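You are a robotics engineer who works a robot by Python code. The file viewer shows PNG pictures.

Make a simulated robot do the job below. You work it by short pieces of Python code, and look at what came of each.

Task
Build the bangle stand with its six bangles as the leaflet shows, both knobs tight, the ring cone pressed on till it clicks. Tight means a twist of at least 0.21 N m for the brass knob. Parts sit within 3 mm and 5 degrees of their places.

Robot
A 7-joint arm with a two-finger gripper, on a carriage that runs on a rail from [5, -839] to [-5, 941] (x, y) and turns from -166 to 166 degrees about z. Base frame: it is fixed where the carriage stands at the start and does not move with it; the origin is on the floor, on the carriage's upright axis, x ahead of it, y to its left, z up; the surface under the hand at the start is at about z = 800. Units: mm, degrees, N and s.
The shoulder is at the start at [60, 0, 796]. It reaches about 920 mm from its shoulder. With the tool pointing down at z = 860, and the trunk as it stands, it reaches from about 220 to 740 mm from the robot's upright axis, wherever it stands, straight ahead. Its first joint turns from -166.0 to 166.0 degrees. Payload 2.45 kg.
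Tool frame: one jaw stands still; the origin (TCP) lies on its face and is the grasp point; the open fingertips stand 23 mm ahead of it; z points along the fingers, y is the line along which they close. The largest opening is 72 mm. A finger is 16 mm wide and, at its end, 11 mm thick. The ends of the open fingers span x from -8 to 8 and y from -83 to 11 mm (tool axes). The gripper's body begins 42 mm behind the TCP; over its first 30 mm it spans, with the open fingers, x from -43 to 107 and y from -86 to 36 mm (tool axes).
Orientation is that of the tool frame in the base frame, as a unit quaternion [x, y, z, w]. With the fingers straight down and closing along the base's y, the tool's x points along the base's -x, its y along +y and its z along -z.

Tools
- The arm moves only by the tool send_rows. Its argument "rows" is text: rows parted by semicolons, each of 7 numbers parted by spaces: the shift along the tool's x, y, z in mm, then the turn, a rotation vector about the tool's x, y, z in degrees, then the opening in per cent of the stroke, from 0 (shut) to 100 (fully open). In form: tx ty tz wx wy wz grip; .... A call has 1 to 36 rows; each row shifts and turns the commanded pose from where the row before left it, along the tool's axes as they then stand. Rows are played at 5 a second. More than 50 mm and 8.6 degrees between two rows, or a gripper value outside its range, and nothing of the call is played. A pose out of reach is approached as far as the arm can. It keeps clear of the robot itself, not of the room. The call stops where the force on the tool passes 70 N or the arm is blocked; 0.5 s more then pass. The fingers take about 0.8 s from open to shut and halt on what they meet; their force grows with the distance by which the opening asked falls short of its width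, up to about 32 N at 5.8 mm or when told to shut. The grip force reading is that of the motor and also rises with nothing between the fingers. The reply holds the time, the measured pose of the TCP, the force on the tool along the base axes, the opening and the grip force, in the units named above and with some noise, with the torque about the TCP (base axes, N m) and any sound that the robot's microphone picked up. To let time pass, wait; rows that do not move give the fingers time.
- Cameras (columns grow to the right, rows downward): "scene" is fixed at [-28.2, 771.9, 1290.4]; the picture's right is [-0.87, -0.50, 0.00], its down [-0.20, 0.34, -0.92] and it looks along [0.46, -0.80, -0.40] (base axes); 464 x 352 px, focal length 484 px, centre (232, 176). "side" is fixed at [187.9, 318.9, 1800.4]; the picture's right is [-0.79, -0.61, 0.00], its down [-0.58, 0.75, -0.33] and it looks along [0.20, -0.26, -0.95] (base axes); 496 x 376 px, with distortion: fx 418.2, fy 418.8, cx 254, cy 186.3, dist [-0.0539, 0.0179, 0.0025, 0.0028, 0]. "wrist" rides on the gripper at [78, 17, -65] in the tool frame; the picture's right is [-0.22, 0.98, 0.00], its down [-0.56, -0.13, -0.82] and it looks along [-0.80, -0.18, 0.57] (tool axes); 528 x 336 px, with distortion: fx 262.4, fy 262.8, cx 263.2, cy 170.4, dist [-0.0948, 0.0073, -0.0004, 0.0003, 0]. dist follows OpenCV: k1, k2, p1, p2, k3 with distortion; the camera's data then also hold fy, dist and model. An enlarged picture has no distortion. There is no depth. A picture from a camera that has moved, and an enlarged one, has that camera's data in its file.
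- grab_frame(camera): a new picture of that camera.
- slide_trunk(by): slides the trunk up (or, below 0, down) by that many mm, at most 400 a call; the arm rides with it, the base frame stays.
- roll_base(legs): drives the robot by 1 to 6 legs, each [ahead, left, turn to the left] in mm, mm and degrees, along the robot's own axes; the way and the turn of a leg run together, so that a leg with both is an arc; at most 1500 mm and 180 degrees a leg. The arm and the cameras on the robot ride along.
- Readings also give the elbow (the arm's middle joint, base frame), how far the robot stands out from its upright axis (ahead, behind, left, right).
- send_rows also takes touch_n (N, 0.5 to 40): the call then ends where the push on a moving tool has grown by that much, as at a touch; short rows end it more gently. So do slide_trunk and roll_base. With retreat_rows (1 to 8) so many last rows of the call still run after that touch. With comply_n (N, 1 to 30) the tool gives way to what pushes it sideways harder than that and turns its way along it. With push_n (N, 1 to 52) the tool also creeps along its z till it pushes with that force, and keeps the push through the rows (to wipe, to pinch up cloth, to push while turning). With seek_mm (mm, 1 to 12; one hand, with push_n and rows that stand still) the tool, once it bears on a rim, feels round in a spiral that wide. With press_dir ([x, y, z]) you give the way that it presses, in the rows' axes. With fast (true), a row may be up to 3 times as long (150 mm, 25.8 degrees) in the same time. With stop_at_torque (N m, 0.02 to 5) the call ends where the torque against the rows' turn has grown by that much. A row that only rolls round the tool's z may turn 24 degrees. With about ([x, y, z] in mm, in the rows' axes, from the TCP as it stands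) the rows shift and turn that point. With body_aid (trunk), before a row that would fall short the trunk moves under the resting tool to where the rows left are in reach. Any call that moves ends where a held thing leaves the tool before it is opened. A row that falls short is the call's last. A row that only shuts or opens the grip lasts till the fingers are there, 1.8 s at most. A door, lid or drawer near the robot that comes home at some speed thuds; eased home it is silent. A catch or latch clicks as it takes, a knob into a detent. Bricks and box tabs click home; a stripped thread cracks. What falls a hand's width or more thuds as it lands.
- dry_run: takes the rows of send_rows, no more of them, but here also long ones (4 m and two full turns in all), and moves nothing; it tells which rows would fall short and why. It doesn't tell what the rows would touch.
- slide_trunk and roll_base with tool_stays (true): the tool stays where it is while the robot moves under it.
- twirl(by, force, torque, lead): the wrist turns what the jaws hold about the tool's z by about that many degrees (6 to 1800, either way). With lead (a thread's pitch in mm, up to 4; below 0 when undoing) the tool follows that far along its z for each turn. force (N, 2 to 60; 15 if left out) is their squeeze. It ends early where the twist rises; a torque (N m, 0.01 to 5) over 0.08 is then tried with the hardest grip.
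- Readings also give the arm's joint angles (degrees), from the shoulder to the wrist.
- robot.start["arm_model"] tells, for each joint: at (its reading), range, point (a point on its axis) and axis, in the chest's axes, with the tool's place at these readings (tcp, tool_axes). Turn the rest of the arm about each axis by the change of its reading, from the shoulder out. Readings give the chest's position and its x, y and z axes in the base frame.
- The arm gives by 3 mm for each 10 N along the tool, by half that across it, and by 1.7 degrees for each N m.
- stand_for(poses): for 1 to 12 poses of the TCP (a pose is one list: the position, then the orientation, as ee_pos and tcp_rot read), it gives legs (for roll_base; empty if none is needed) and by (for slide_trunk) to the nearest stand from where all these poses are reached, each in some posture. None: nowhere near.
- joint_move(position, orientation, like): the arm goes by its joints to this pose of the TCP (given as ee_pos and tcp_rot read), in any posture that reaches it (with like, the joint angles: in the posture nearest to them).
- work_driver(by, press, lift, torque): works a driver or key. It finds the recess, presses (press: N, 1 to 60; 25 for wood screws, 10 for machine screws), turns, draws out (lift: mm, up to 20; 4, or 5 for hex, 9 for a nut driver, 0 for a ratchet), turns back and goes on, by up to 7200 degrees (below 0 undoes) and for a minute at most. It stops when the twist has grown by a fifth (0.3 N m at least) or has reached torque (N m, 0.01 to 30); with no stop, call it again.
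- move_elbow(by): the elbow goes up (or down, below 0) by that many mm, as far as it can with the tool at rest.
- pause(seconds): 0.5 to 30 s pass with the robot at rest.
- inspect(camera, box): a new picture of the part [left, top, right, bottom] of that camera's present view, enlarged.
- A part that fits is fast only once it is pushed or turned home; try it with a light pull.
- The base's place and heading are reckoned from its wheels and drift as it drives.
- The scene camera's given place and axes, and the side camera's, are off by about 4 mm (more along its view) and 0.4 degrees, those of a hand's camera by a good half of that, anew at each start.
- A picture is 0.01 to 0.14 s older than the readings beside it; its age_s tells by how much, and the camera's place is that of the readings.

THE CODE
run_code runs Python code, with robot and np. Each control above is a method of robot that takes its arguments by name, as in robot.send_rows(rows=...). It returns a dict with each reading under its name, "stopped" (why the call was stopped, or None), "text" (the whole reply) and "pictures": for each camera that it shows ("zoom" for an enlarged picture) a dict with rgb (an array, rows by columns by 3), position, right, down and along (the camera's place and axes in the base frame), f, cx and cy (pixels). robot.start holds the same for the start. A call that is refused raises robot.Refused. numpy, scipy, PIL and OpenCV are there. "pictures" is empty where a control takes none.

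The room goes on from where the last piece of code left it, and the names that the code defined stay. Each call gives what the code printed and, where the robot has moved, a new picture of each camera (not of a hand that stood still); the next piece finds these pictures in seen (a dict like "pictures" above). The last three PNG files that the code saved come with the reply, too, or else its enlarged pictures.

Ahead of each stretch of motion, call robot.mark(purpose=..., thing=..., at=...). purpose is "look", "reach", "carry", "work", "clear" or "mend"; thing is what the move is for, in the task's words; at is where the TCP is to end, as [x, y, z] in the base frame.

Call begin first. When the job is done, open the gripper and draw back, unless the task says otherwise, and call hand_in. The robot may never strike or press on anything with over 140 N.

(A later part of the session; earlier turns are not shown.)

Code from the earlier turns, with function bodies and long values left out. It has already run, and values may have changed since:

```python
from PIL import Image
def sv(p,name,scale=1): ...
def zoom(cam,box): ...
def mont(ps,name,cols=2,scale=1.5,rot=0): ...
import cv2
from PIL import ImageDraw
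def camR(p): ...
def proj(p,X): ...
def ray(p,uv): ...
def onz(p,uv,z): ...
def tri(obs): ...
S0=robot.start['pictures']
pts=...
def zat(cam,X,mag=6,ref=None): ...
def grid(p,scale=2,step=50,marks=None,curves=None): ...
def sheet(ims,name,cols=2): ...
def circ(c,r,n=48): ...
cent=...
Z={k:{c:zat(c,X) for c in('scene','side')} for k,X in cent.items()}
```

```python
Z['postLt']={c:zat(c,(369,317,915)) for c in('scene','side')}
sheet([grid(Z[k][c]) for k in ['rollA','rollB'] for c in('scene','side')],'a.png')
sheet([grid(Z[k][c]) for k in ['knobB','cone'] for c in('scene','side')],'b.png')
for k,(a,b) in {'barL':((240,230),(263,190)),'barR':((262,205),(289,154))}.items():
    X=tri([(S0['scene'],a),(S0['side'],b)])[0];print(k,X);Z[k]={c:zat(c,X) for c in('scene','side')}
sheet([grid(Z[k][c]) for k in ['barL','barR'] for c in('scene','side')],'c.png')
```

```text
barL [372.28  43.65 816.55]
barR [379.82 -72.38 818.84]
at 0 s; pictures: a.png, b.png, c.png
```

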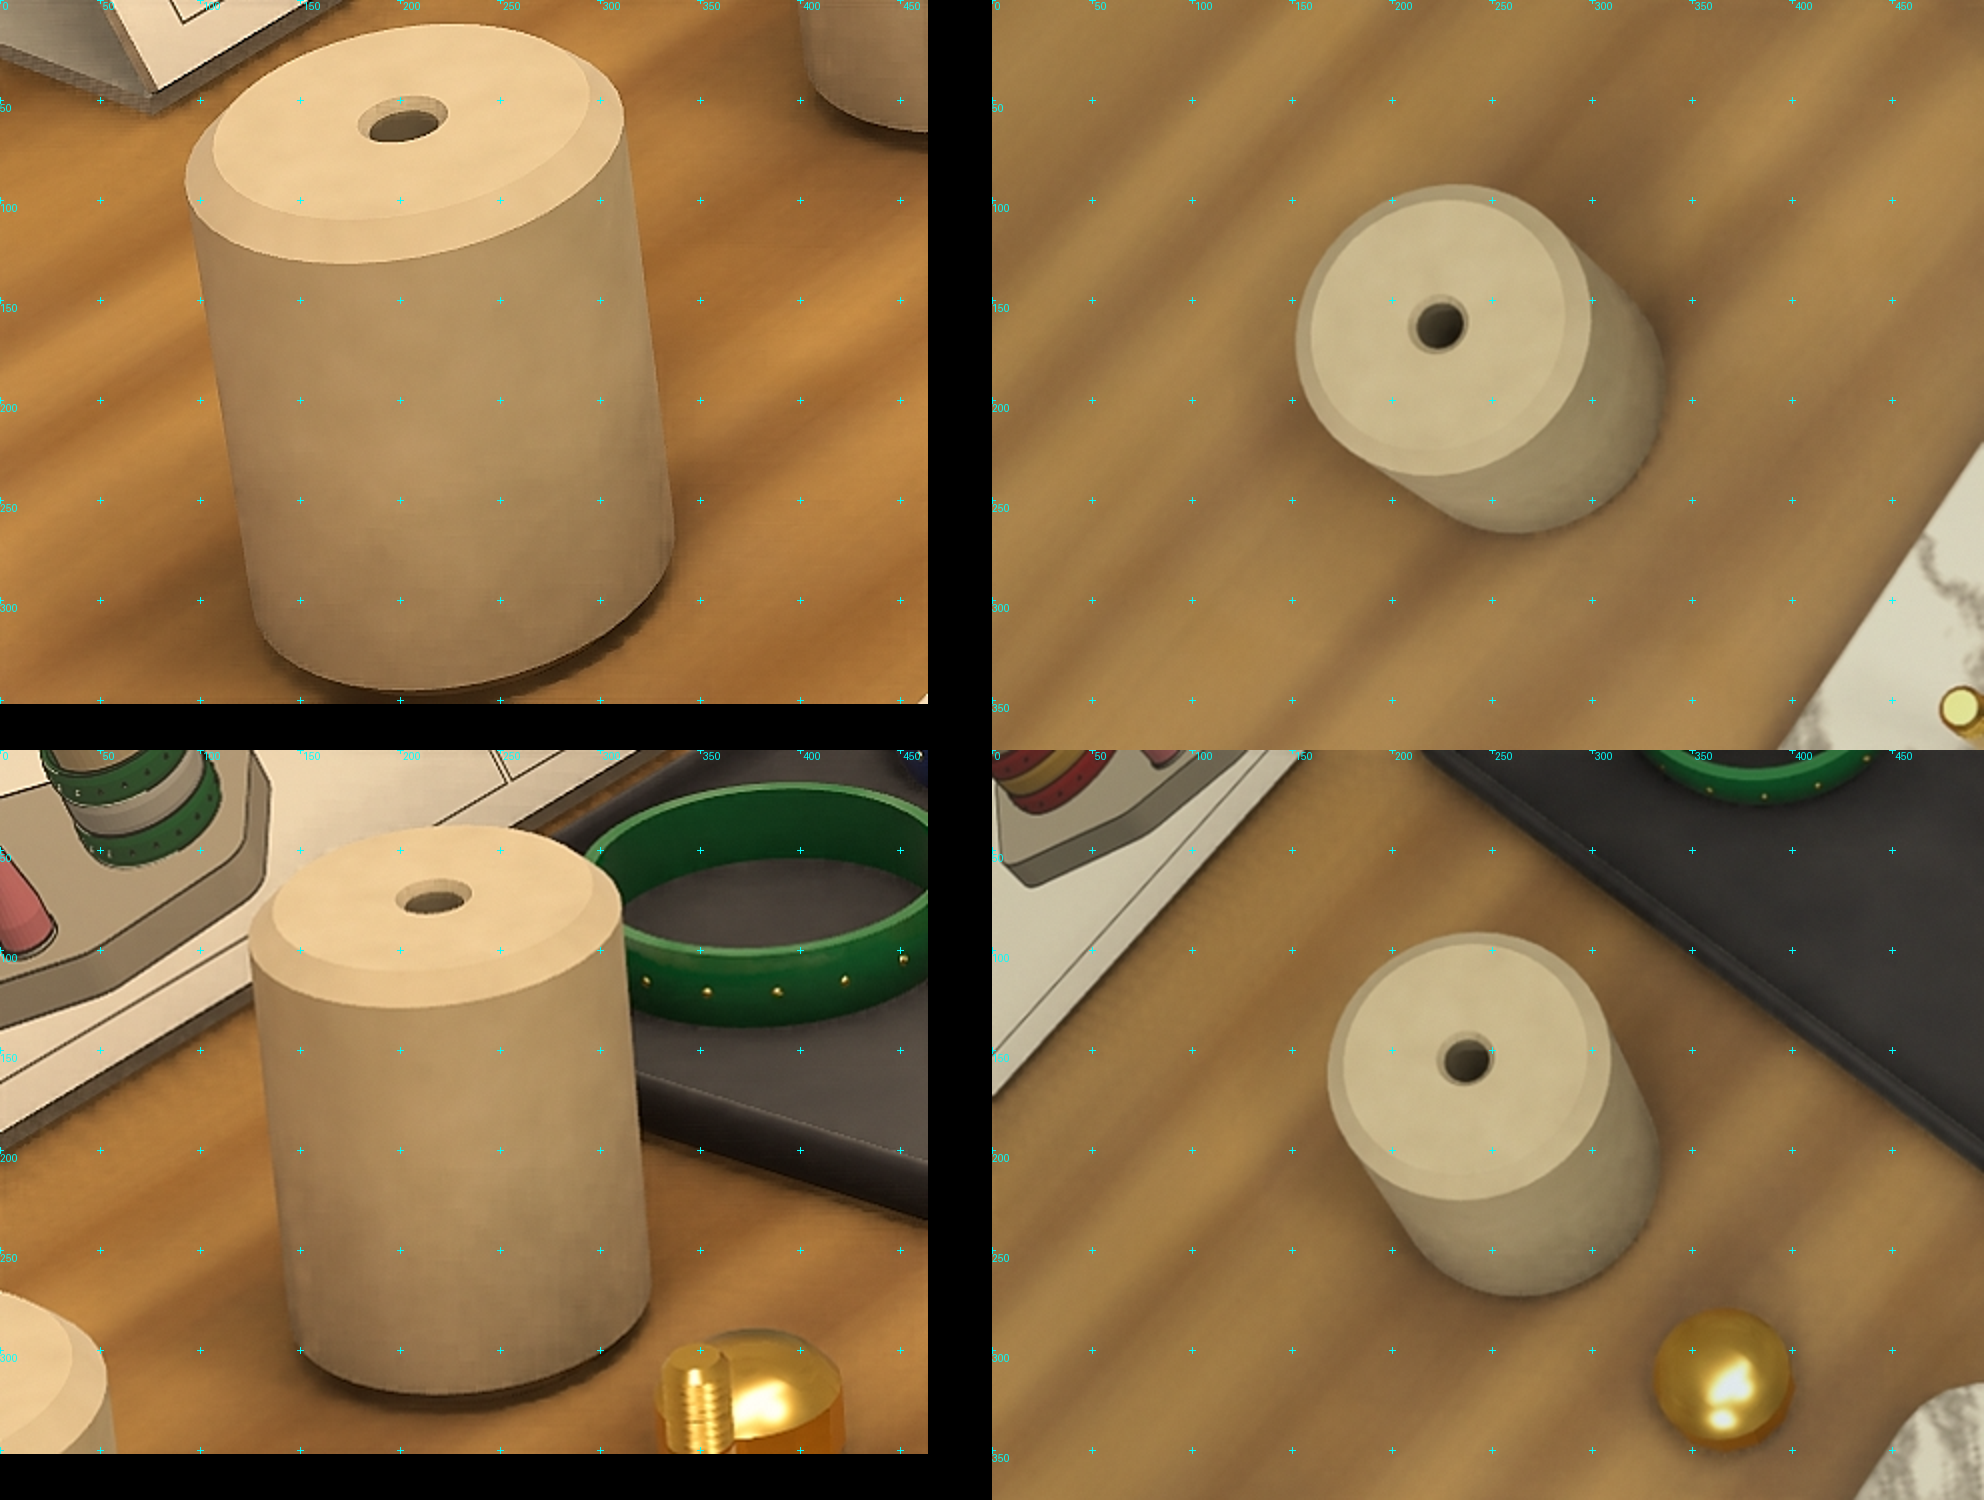

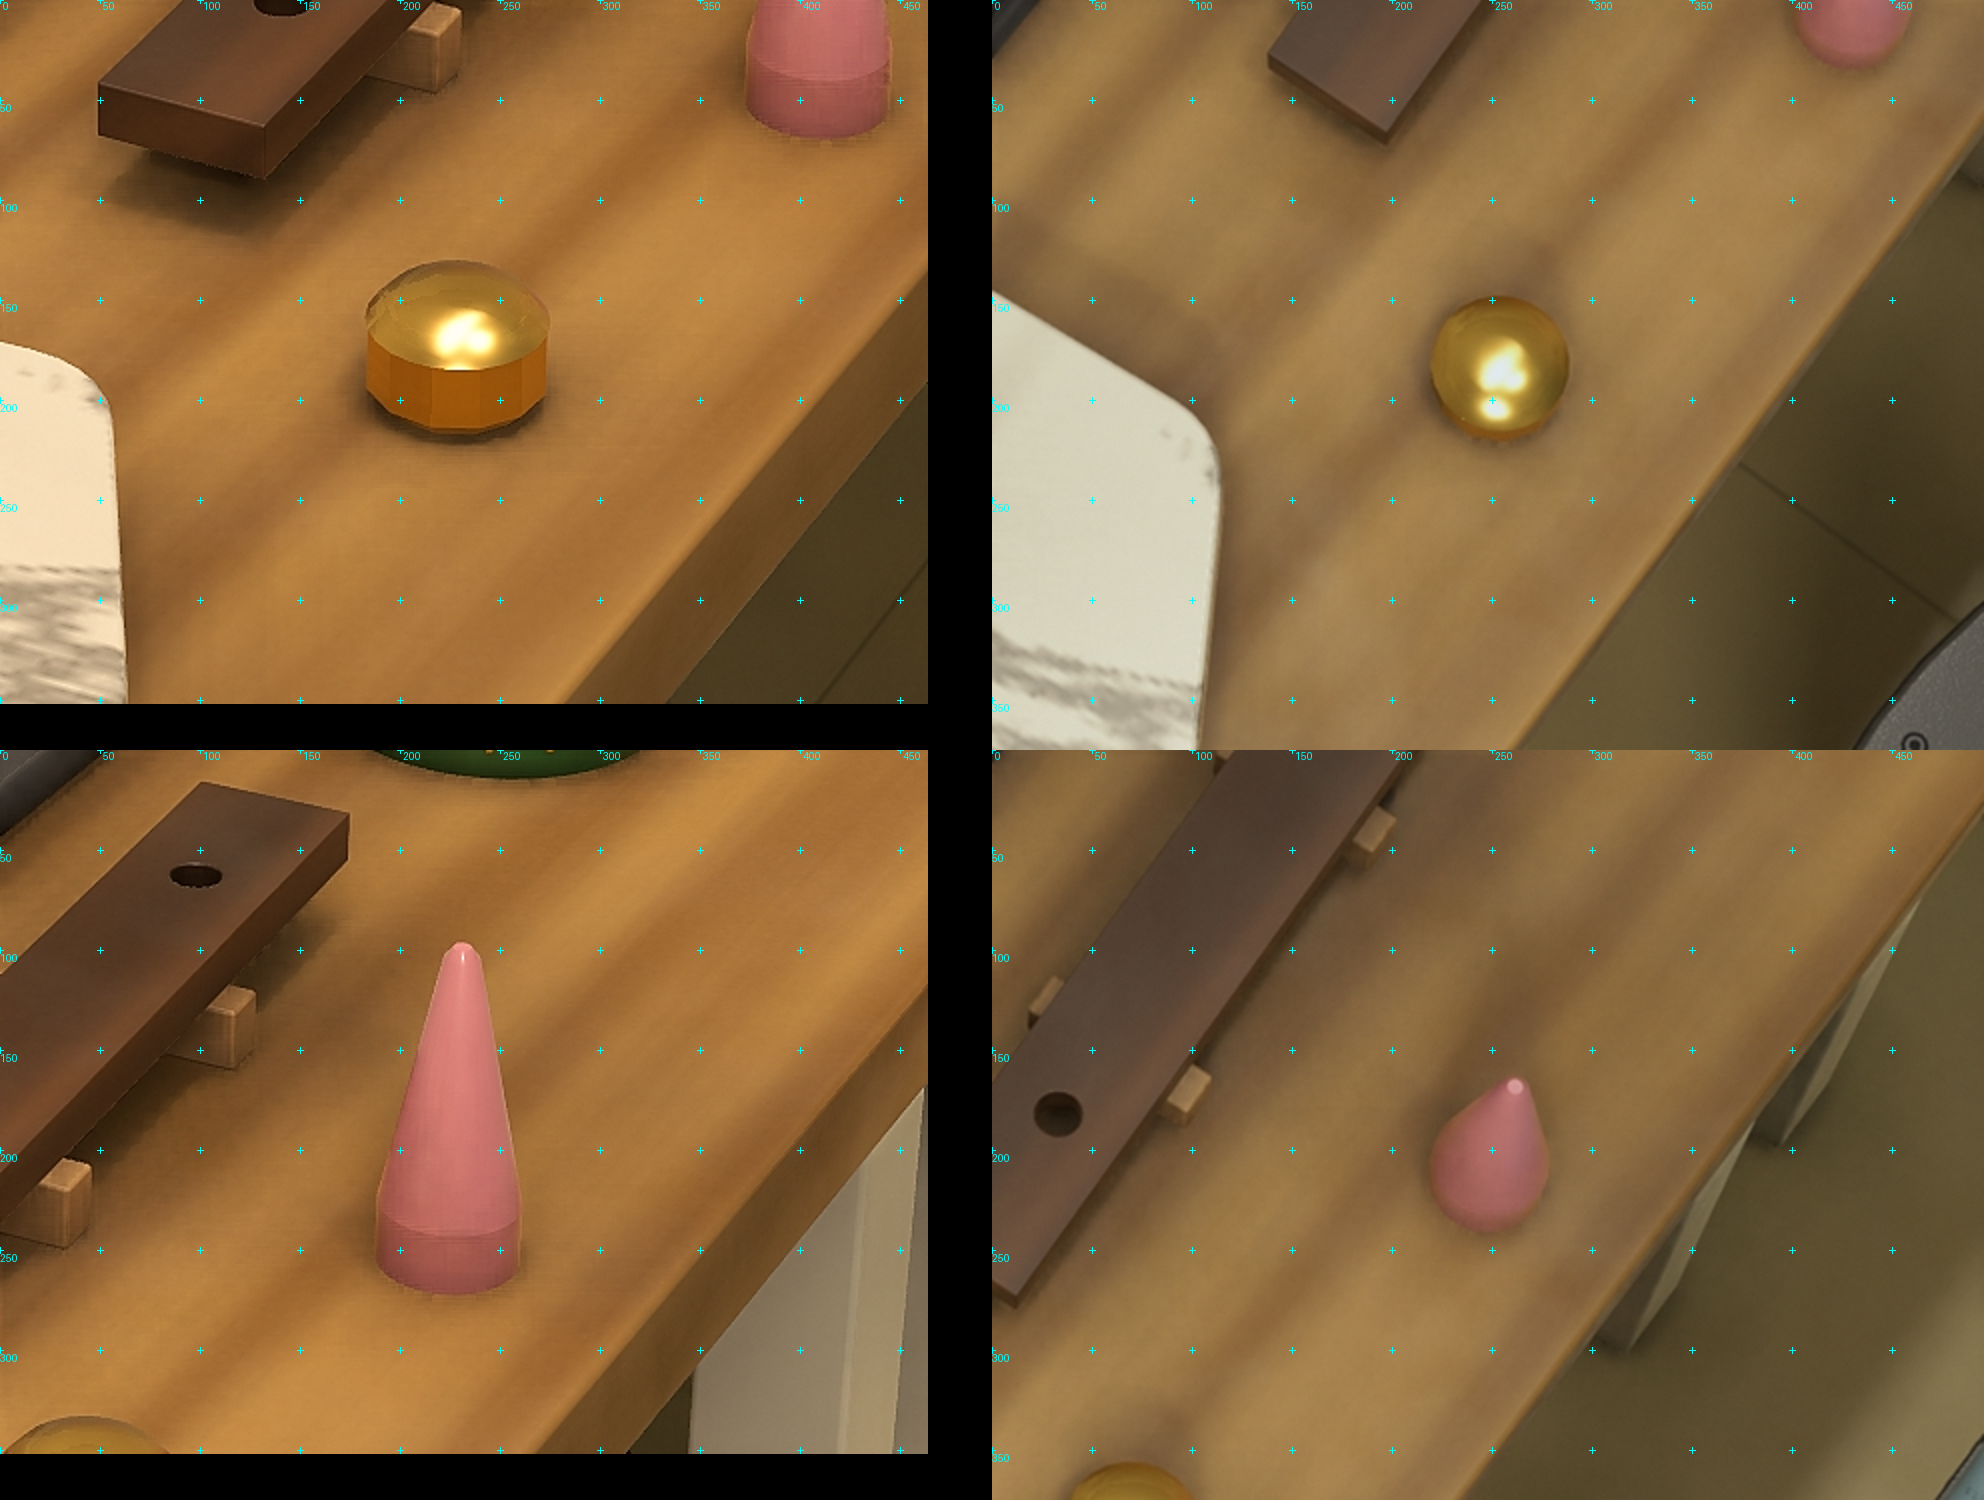

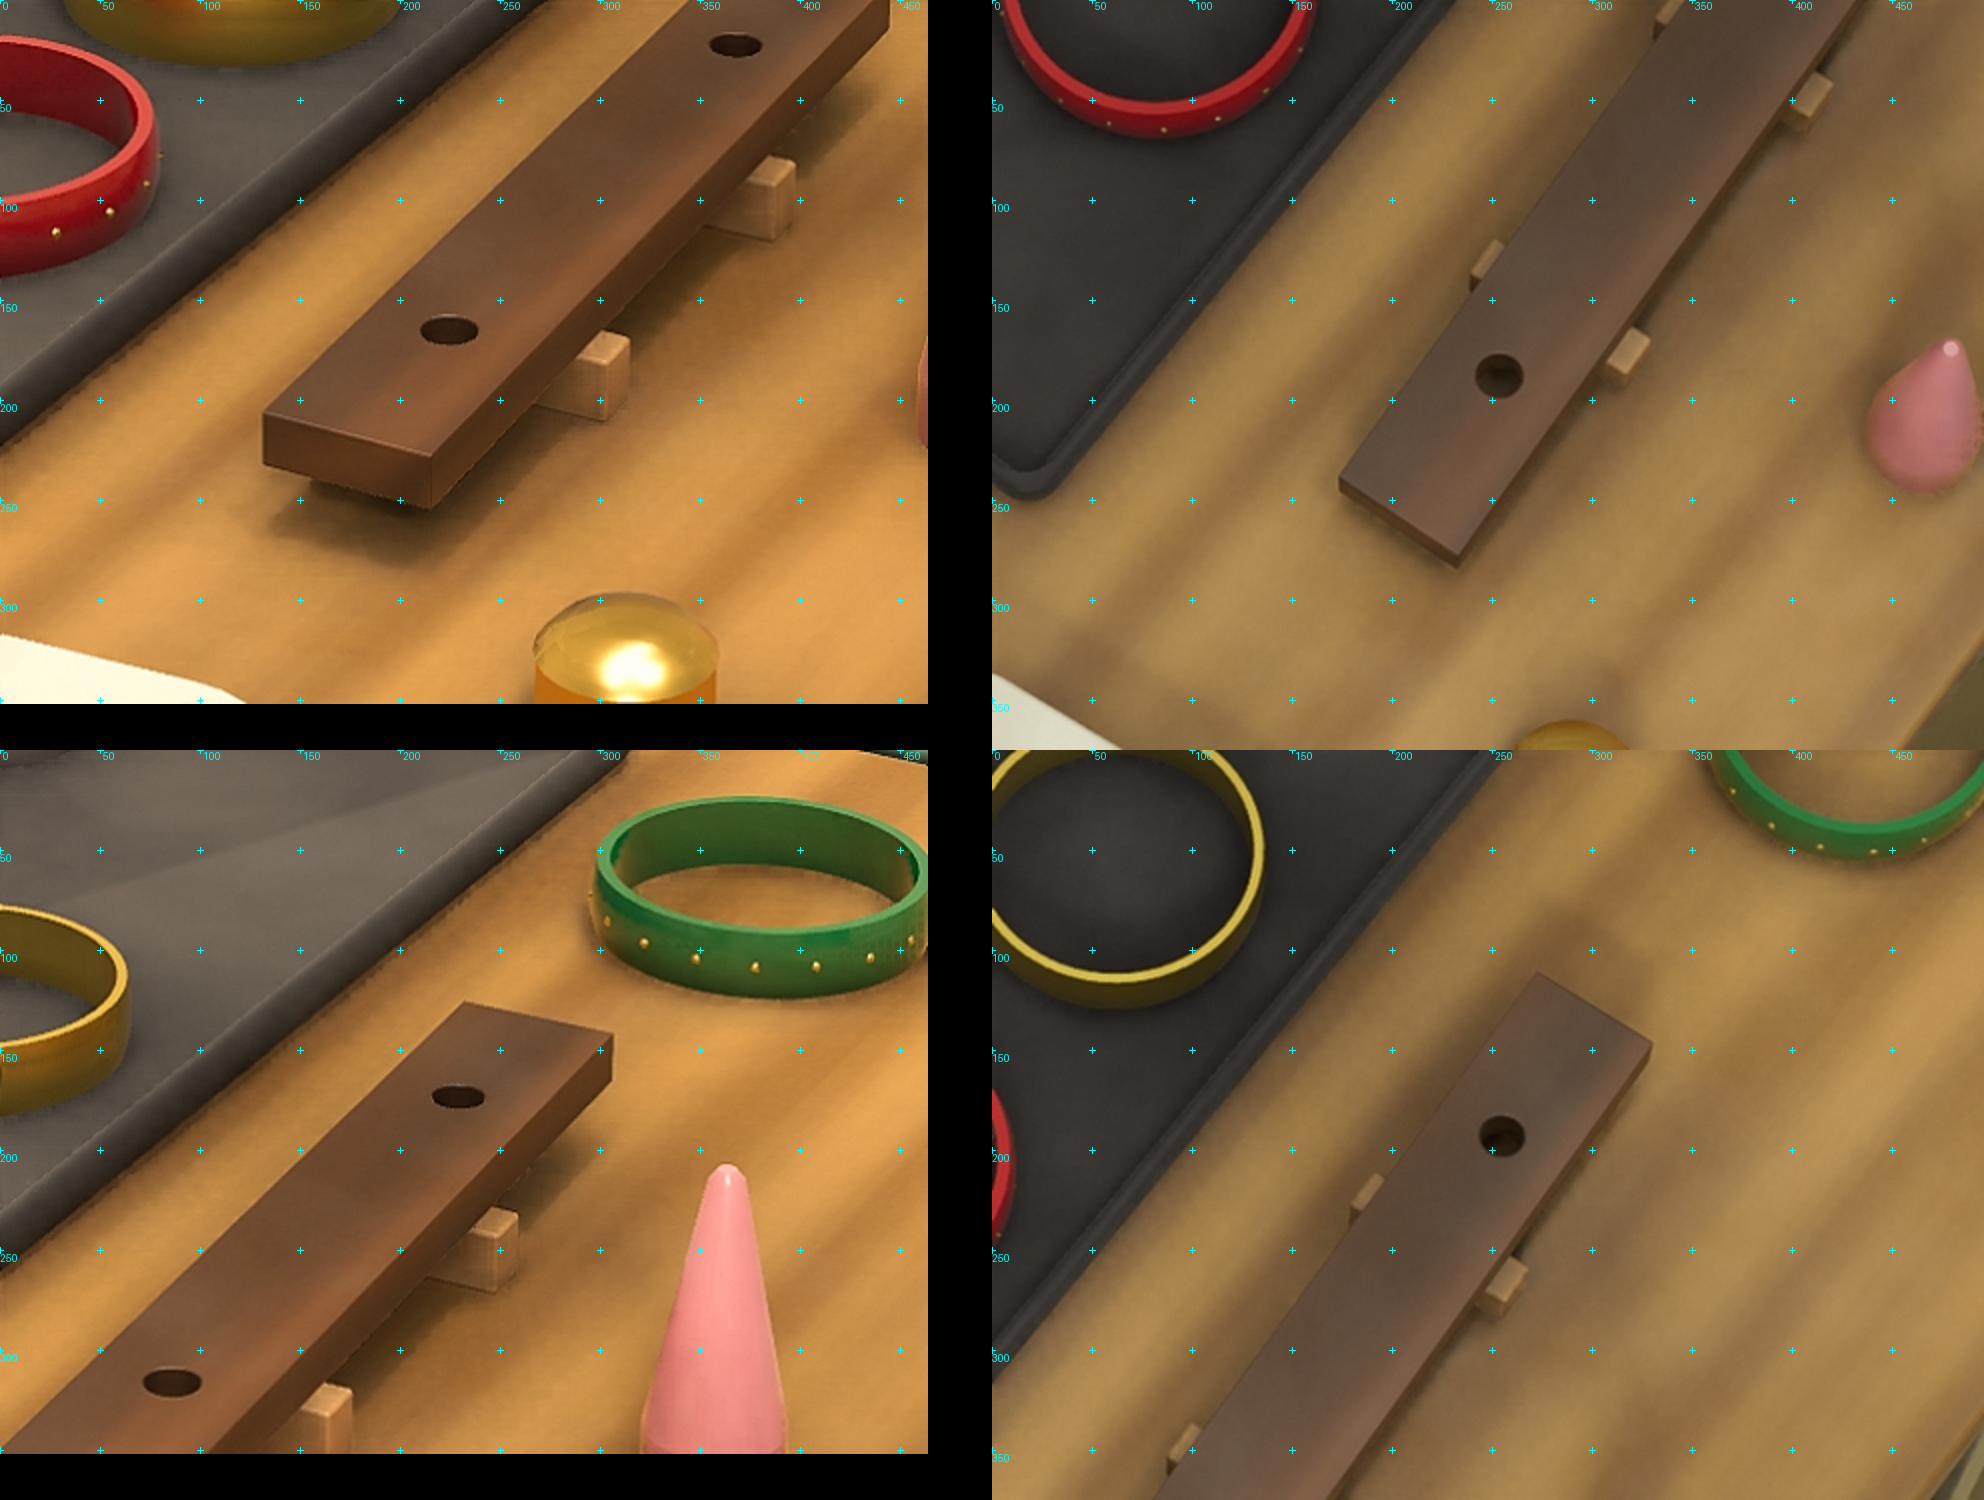

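```python
print(Z['rollA']['side']['rgb'].shape)
def px(x,y,ox=0,oy=0,s=2): return ((x-ox+.5)/s-.5,(y-oy+.5)/s-.5)
F={}
def add(name,k,a,b,row=0):
    F[name]=[('scene',Z[k]['scene'],px(*a,0,750*row)),('side',Z[k]['side'],px(*b,992,750*row))]
add('postR_top','postR',(440,41),(1480,319))
add('postR_bot','postR',(464,649),(1522,435))
add('postL_bot','postL',(468,662),(1533,407))
add('peg_top','peg',(445,311),(1494,369))
add('peg_disc','peg',(446.5,372),(1496.5,376))
add('rollA','rollA',(403,119),(1438,324))
add('rollB','rollB',(434,895.5),(1465.5,1058),1)
add('cone','cone',(462,946),(1515,1086),1)
add('barL','barL',(449,329.5),(1499.5,375.5))
add('barR','barR',(458,1096),(1502,1136),1)
add('barc1','barL',(263,412),(1339,478))
add('barc2','barL',(431,456),(1457,554))
add('barc3','barR',(464,1002),(1537,972),1)
add('barc4','barR',(614,1035),(1653,1044),1)
for k,o in F.items(): print(k,*tri([(p,uv) for _,p,uv in o]))
bp={'green1':((154,210),(198,151)),'red1':((199,210),(235,155)),'blue':((180,194),(221,125)),'gold':((221,194),(257,130)),'red2':((202,180),(242,101)),'silver':((222,165),(263,77)),'greenT':((288,184),(319,118))}
for k,(a,b) in bp.items():
    X=tri([(S0['scene'],a),(S0['side'],b)])[0];print(k,X);Z[k]={c:zat(c,X-[0,0,6]) for c in('scene','side')};cent[k]=X
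sheet([grid(Z[k][c]) for k in ['postLt','red1'] for c in('scene','side')],'a.png')
sheet([grid(Z[k][c]) for k in ['gold','silver'] for c in('scene','side')],'b.png')
sheet([grid(Z[k][c]) for k in ['green1','red2'] for c in('scene','side')],'c.png')
```

```text
(375, 496, 3)
postR_top [382.3  201.37 917.4 ] [1.5655674947961344, 1.5655674947962035]
postR_bot [382.05 201.66 820.05] [1.7405861297041527, 1.7405861297041756]
postL_bot [369.42 317.18 820.37] [1.7979815388608706, 1.7979815388608429]
peg_top [318.35 252.81 831.74] [1.6659633944498597, 1.6659633944498762]
peg_disc [318.38 252.88 822.07] [1.6304102793604927, 1.6304102793606123]
rollA [503.36 323.07 875.69] [1.4697178598369693, 1.4697178598368905]
rollB [532.77 181.98 875.27] [1.5786105318957773, 1.5786105318957941]
cone [297.2   -4.52 857.62] [1.8660794233179587, 1.8660794233180382]
barL [371.74  45.03 821.58] [1.8447461981545354, 1.8447461981547275]
barR [377.88 -71.43 821.03] [1.9645898153879968, 1.9645898153880597]
barc1 [384.4   82.84 821.59] [1.83196114117521, 1.8319611411751147]
barc2 [355.27  80.76 821.14] [1.6426570761376489, 1.642657076137571]
barc3 [ 394.71 -107.57  820.53] [1.9489032225548266, 1.9489032225547926]
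barc4 [ 364.84 -109.08  820.4 ] [1.9203849788105594, 1.9203849788106884]
green1 [568.88  62.6  818.32]
red1 [487.11  13.21 817.31]
blue [569.36 -31.8  816.84]
gold [486.13 -76.84 817.99]
red2 [ 569.49 -122.23  817.15]
silver [ 567.21 -212.4   825.25]
greenT [ 377.92 -205.57  817.08]
at 0 s; pictures: a.png, b.png, c.png
```

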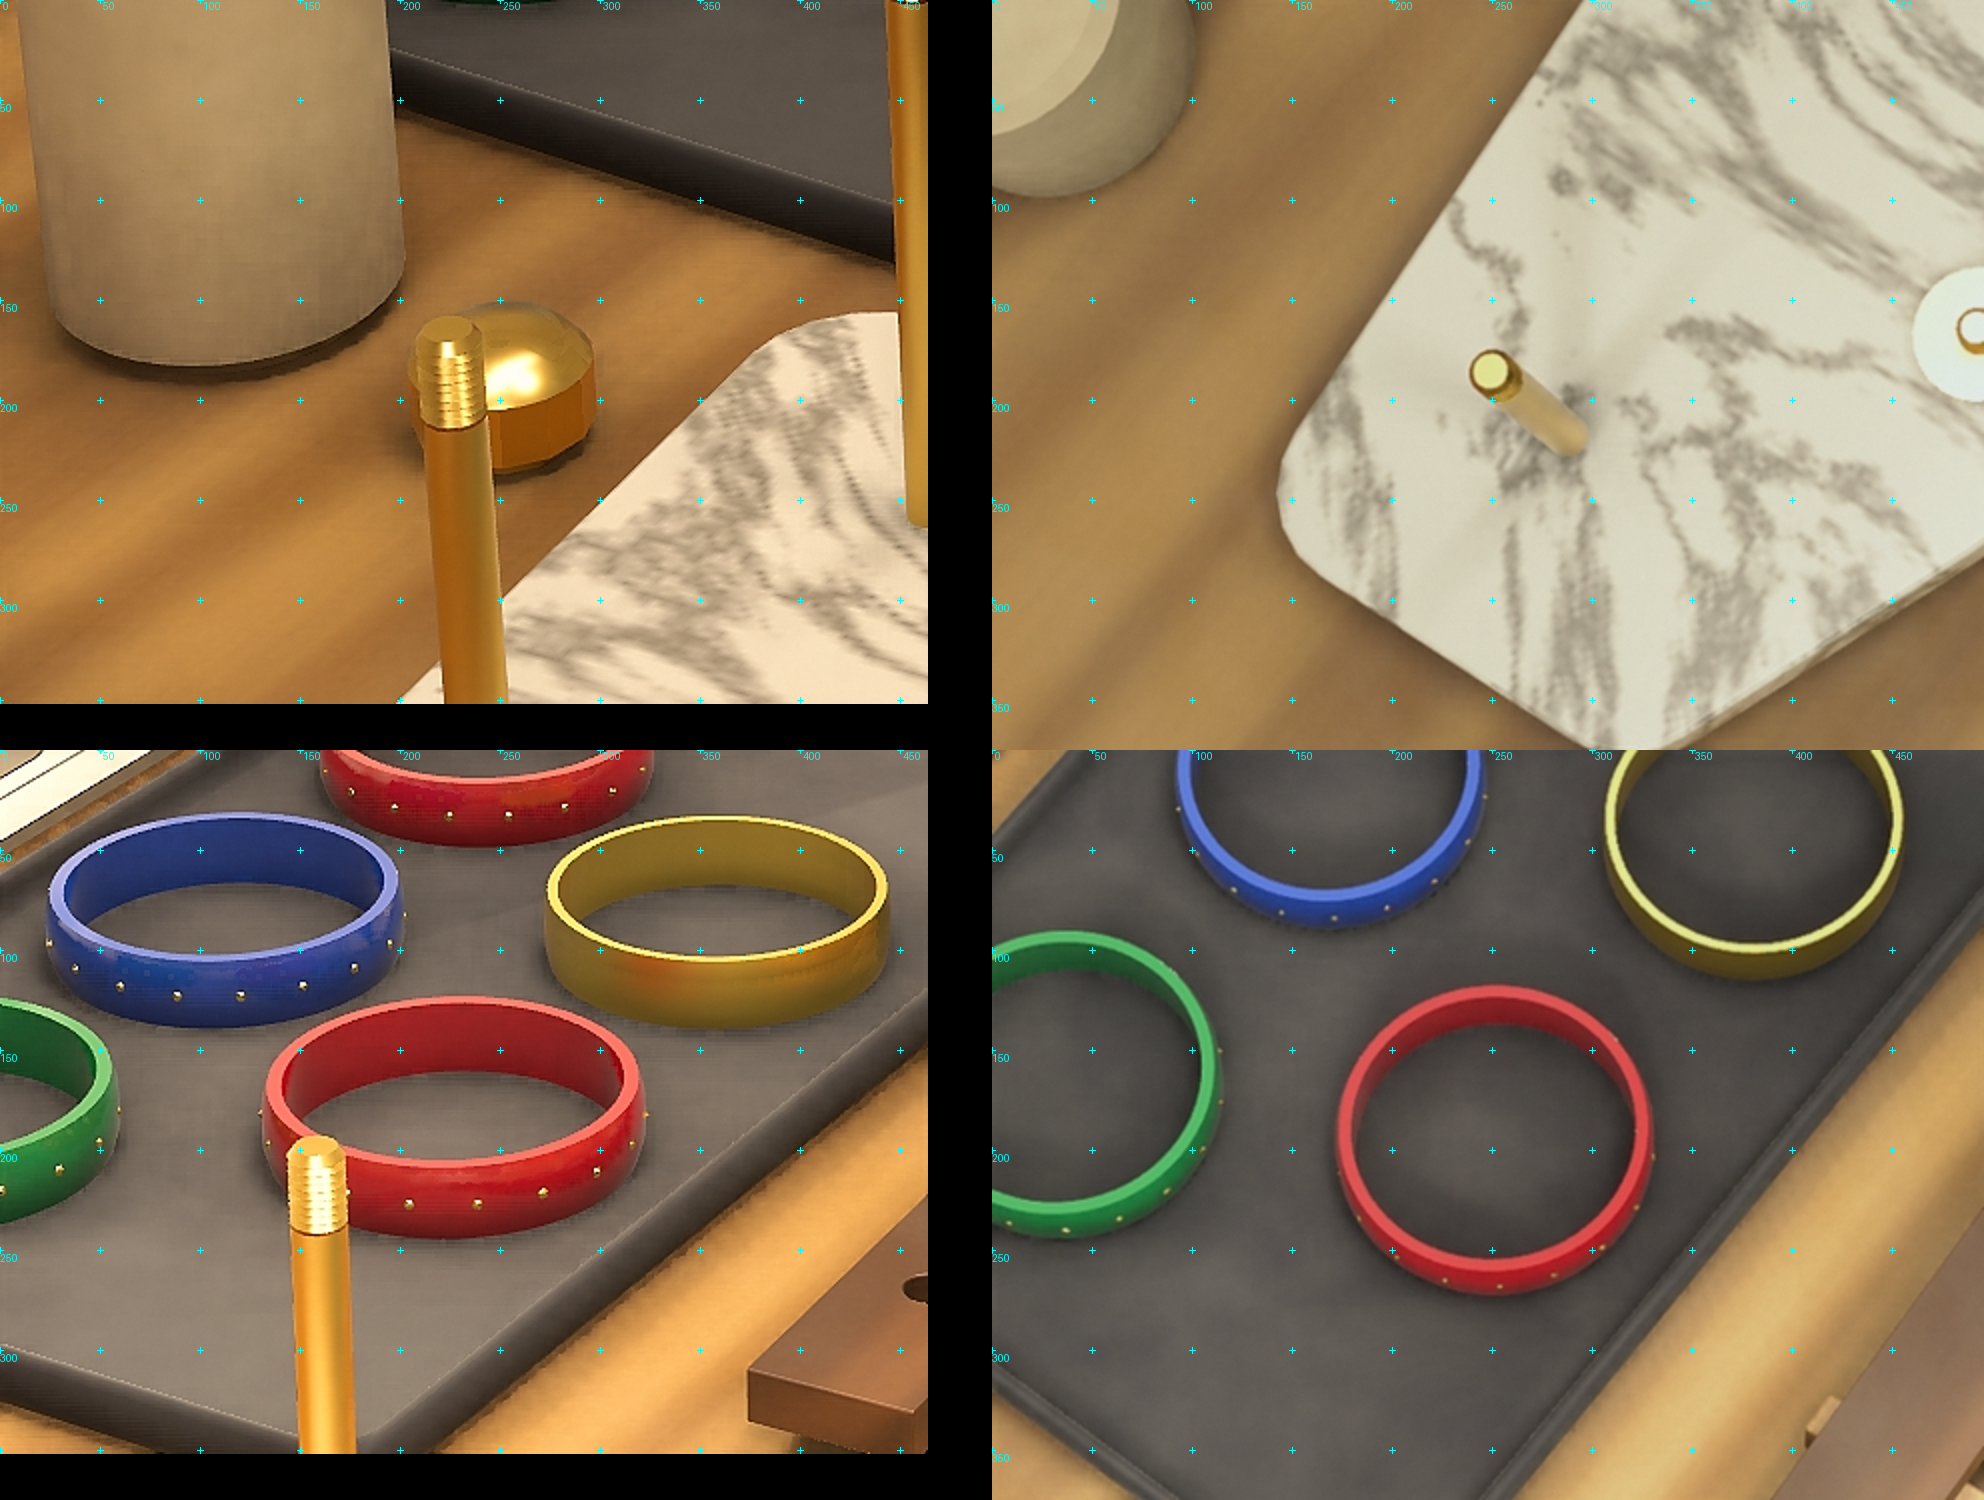

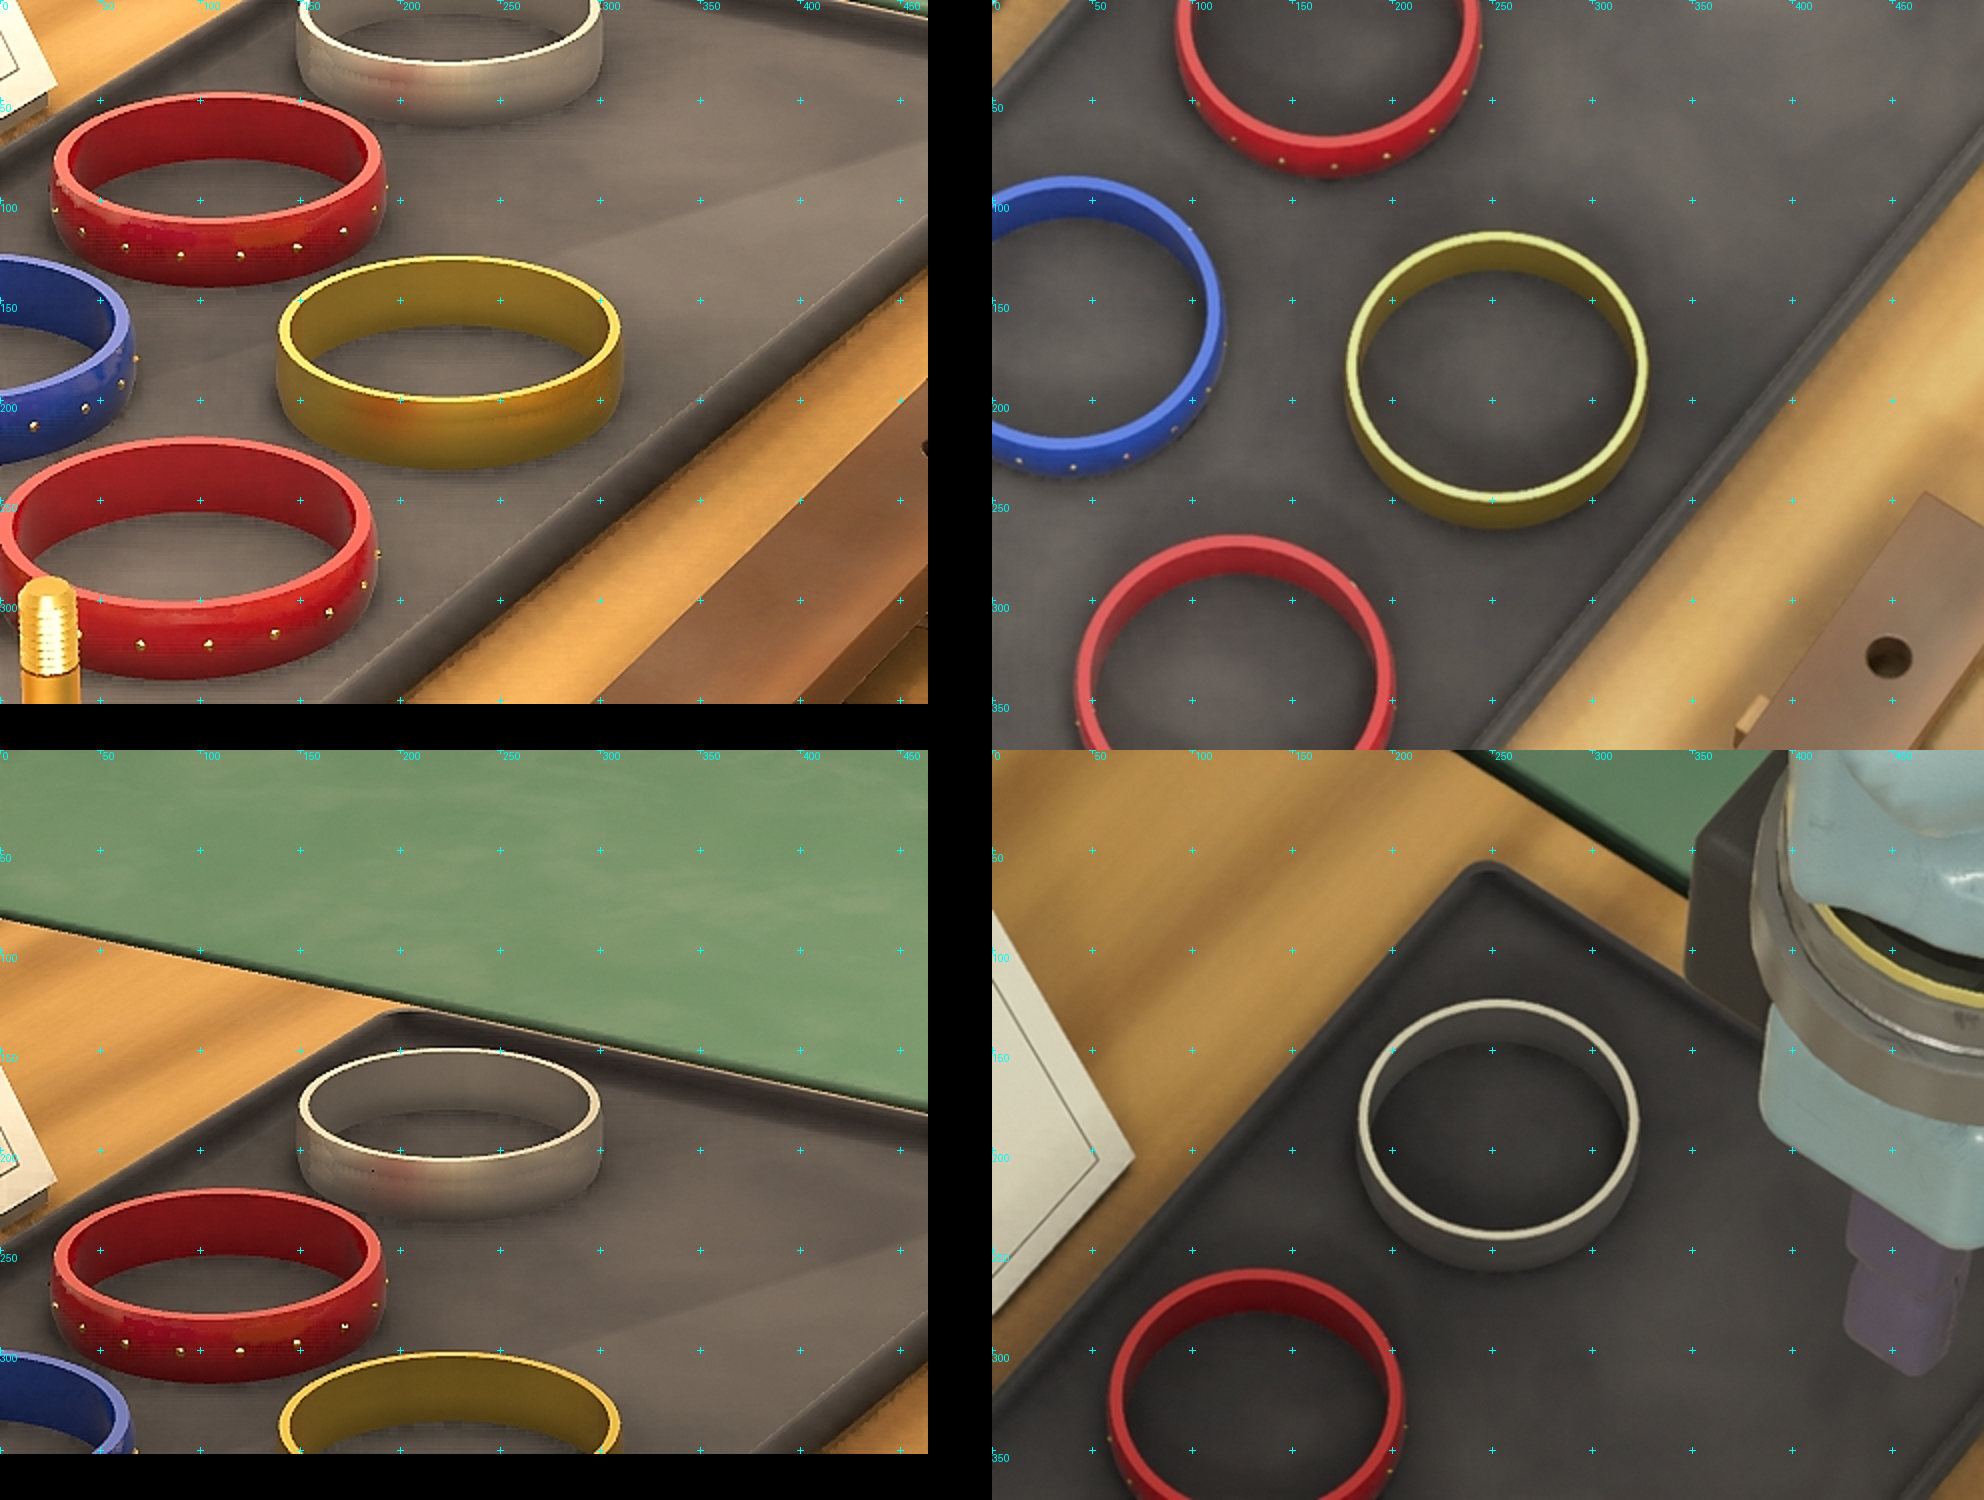

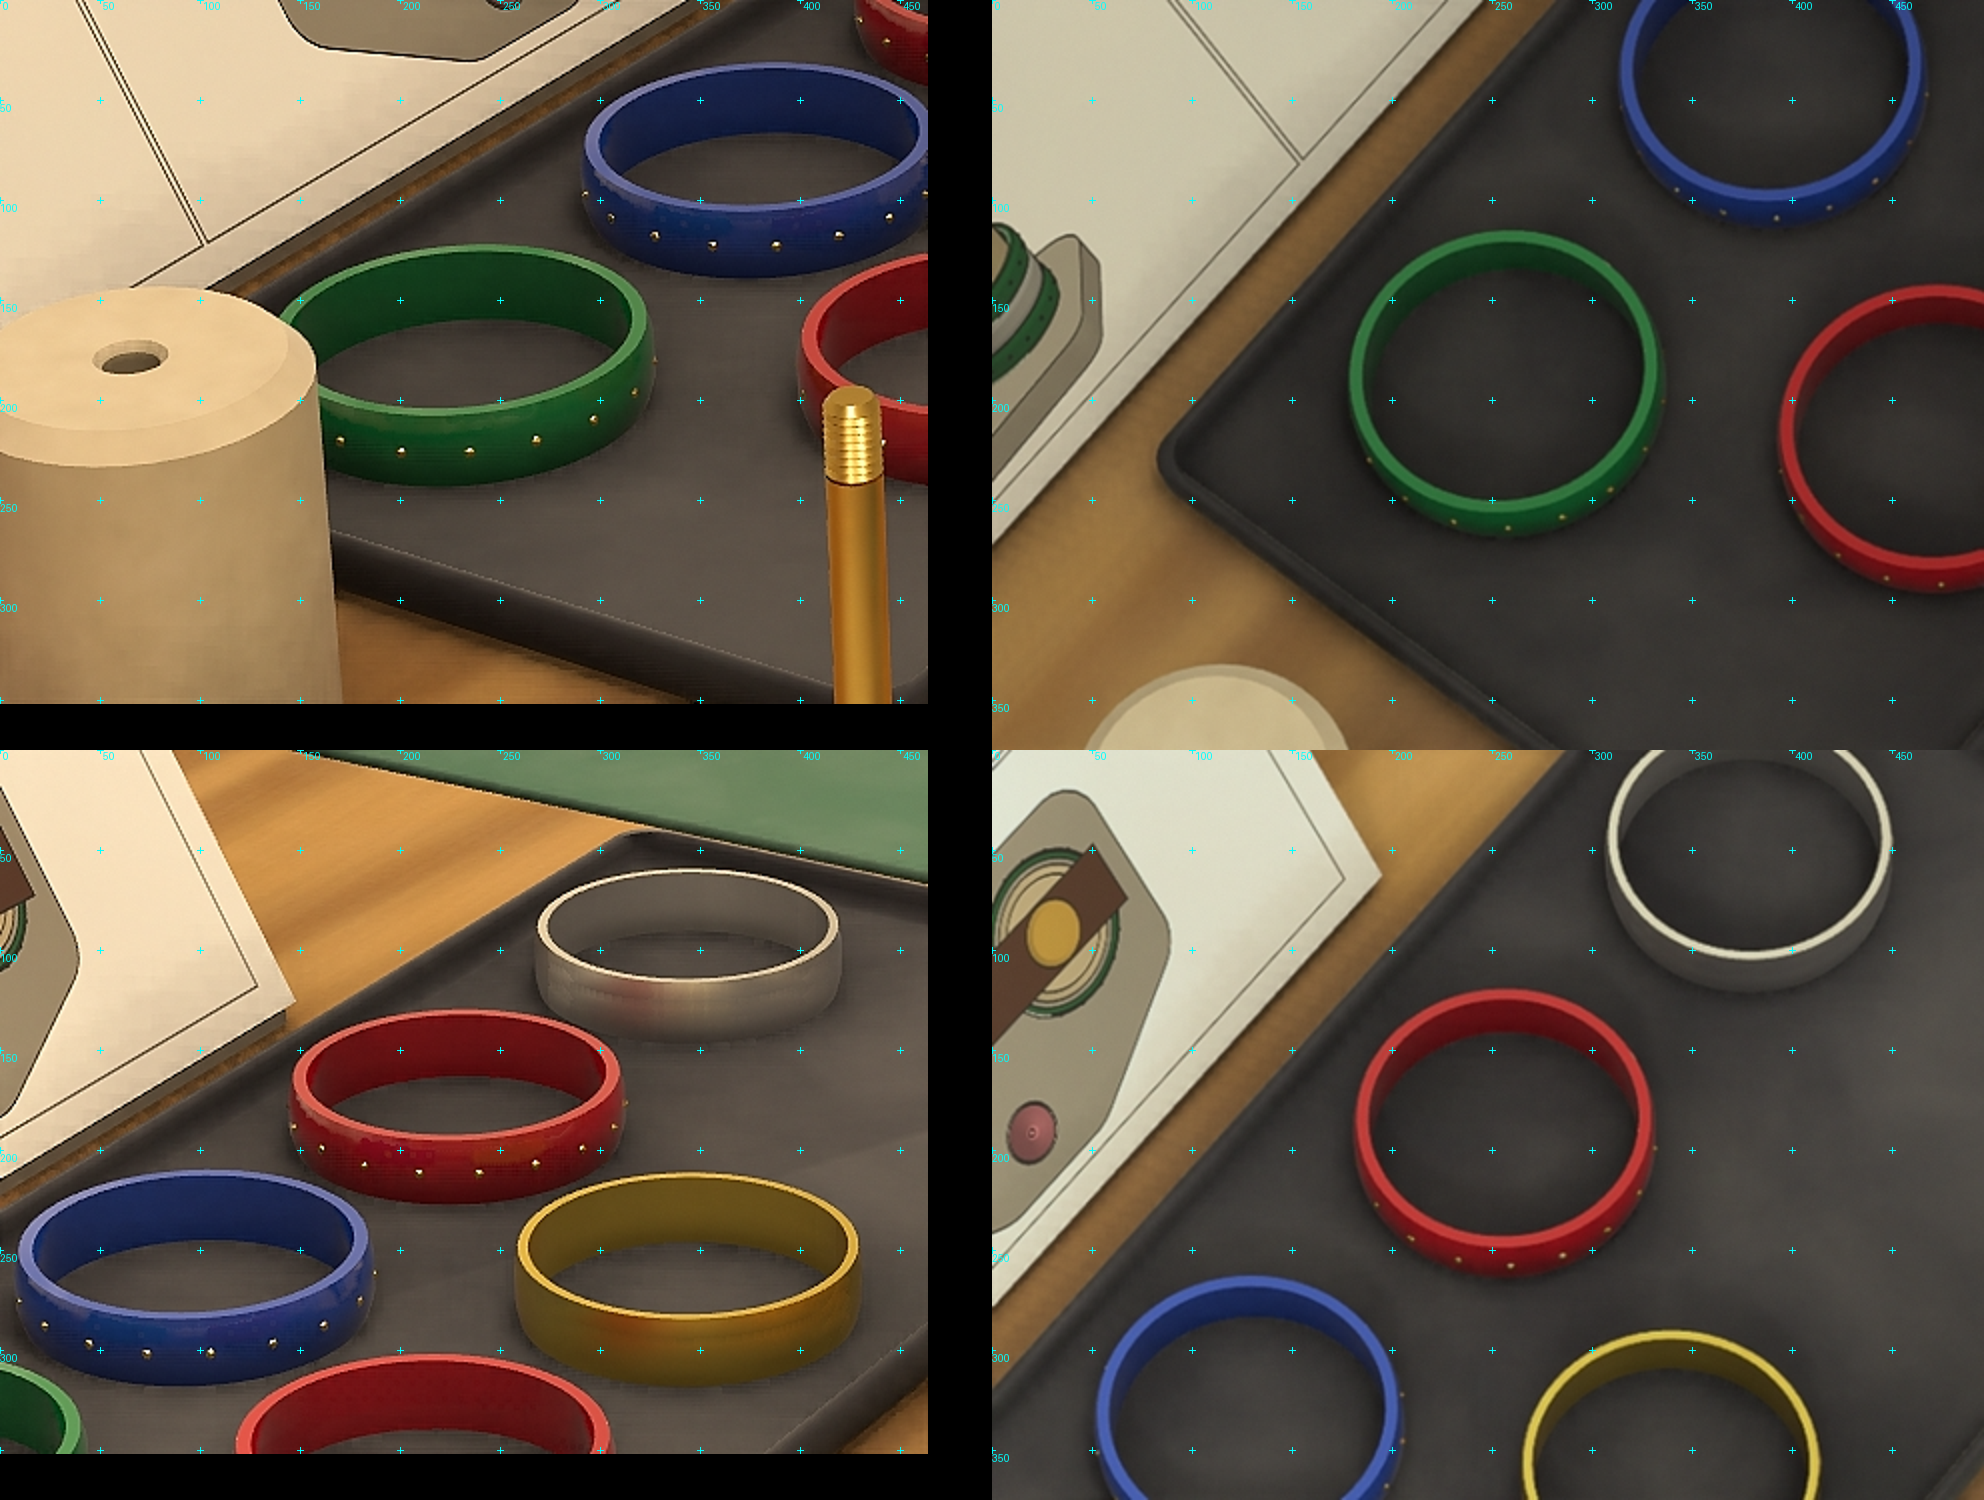

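```python
add('postL_top','postLt',(447,330),(1491,371))
add('red1','red1',(453,1082),(1494,1128),1)
add('gold','gold',(449.5,329),(1497.5,366.5))
add('silver','silver',(449.5,1104.5),(1499,1119),1)
add('green1','green1',(462.5,330),(1504,371))
add('red2','red2',(456.5,1074.5),(1504,1117.5),1)
P={k:tri([(p,uv) for _,p,uv in o])[0] for k,o in F.items()}
for k in ['postL_top','red1','gold','silver','green1','red2']: print(k,*tri([(p,uv) for _,p,uv in F[k]]))
def wid(p,X,npx): 
    c=camR(p)@(X-p['position']);return npx/2/p['f']*c[2]/np.sqrt(1+(c[0]/c[2])**2)
print('red outer top',wid(Z['red1']['scene'],P['red1'],376),wid(Z['red1']['side'],P['red1'],312),'inner',wid(Z['red1']['scene'],P['red1'],343),wid(Z['red1']['side'],P['red1'],283),'bulge',wid(Z['red1']['scene'],P['red1']-[0,0,7],383))
print('gold outer top',wid(Z['gold']['scene'],P['gold'],341),wid(Z['gold']['side'],P['gold'],301),'inner',wid(Z['gold']['scene'],P['gold'],319),wid(Z['gold']['side'],P['gold'],281),'bulge',wid(Z['gold']['scene'],P['gold']-[0,0,7],347))
print('roll',wid(Z['rollB']['scene'],P['rollB']-[0,0,4],372),wid(Z['rollB']['side'],P['rollB']-[0,0,4],283),'bore',wid(Z['rollB']['side'],P['rollB'],44),wid(Z['rollB']['scene'],P['rollB'],77))
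print('post',wid(Z['postR']['scene'],P['postR_bot'],56),'knob',wid(Z['knobB']['scene'],np.array([308,105,810]),184),'cone',wid(Z['cone']['scene'],P['cone']-[0,0,50],144),'barhole',wid(Z['barL']['scene'],P['barL'],58),'peg',wid(Z['peg']['scene'],P['peg_top'],62),'disc',wid(Z['peg']['scene'],P['peg_disc'],197))
zz=[zoom('scene',(240,5,320,85)),zoom('wrist',(30,80,330,270)),zoom('side',(270,40,360,115)),Z['greenT']['scene']]
sheet([grid(z,2) for z in zz],'a.png')
sheet([grid(Z[k][c]) for k in ['greenT','knobA'] for c in('scene','side')],'b.png')
sheet([grid(S0[c],2) for c in ('scene','side','wrist')],'c.png')
```

```text
postL_top [369.53 317.04 917.74] [1.5903637408426572, 1.5903637408424764]
red1 [485.56  15.63 816.95] [1.8606170054241558, 1.8606170054241018]
gold [486.29 -76.9  816.63] [1.9751023775338763, 1.9751023775338037]
silver [ 569.56 -215.1   816.32] [2.0412595710895998, 2.0412595710896086]
green1 [567.15  62.27 817.18] [1.5745023471190753, 1.5745023471193067]
red2 [ 568.9  -122.62  816.62] [1.9196799879672053, 1.9196799879672137]
red outer top 66.8251042418332 66.73426992055965 inner 60.960134986565926 60.531405088199946 bulge 68.25408594045061
gold outer top 64.92748561034934 65.30122775793116 inner 60.738615570971945 60.9622757474374 bulge 66.23660735406122
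roll 55.69324861472217 55.050456567848805 bore 8.524957564327645 11.50654318155009
post 7.927200007449996 knob 27.872492839747732 cone 23.76978173044664 barhole 9.426841803827518 peg 8.10806283931278 disc 25.89239641277583
at 0 s; pictures: b.png
```

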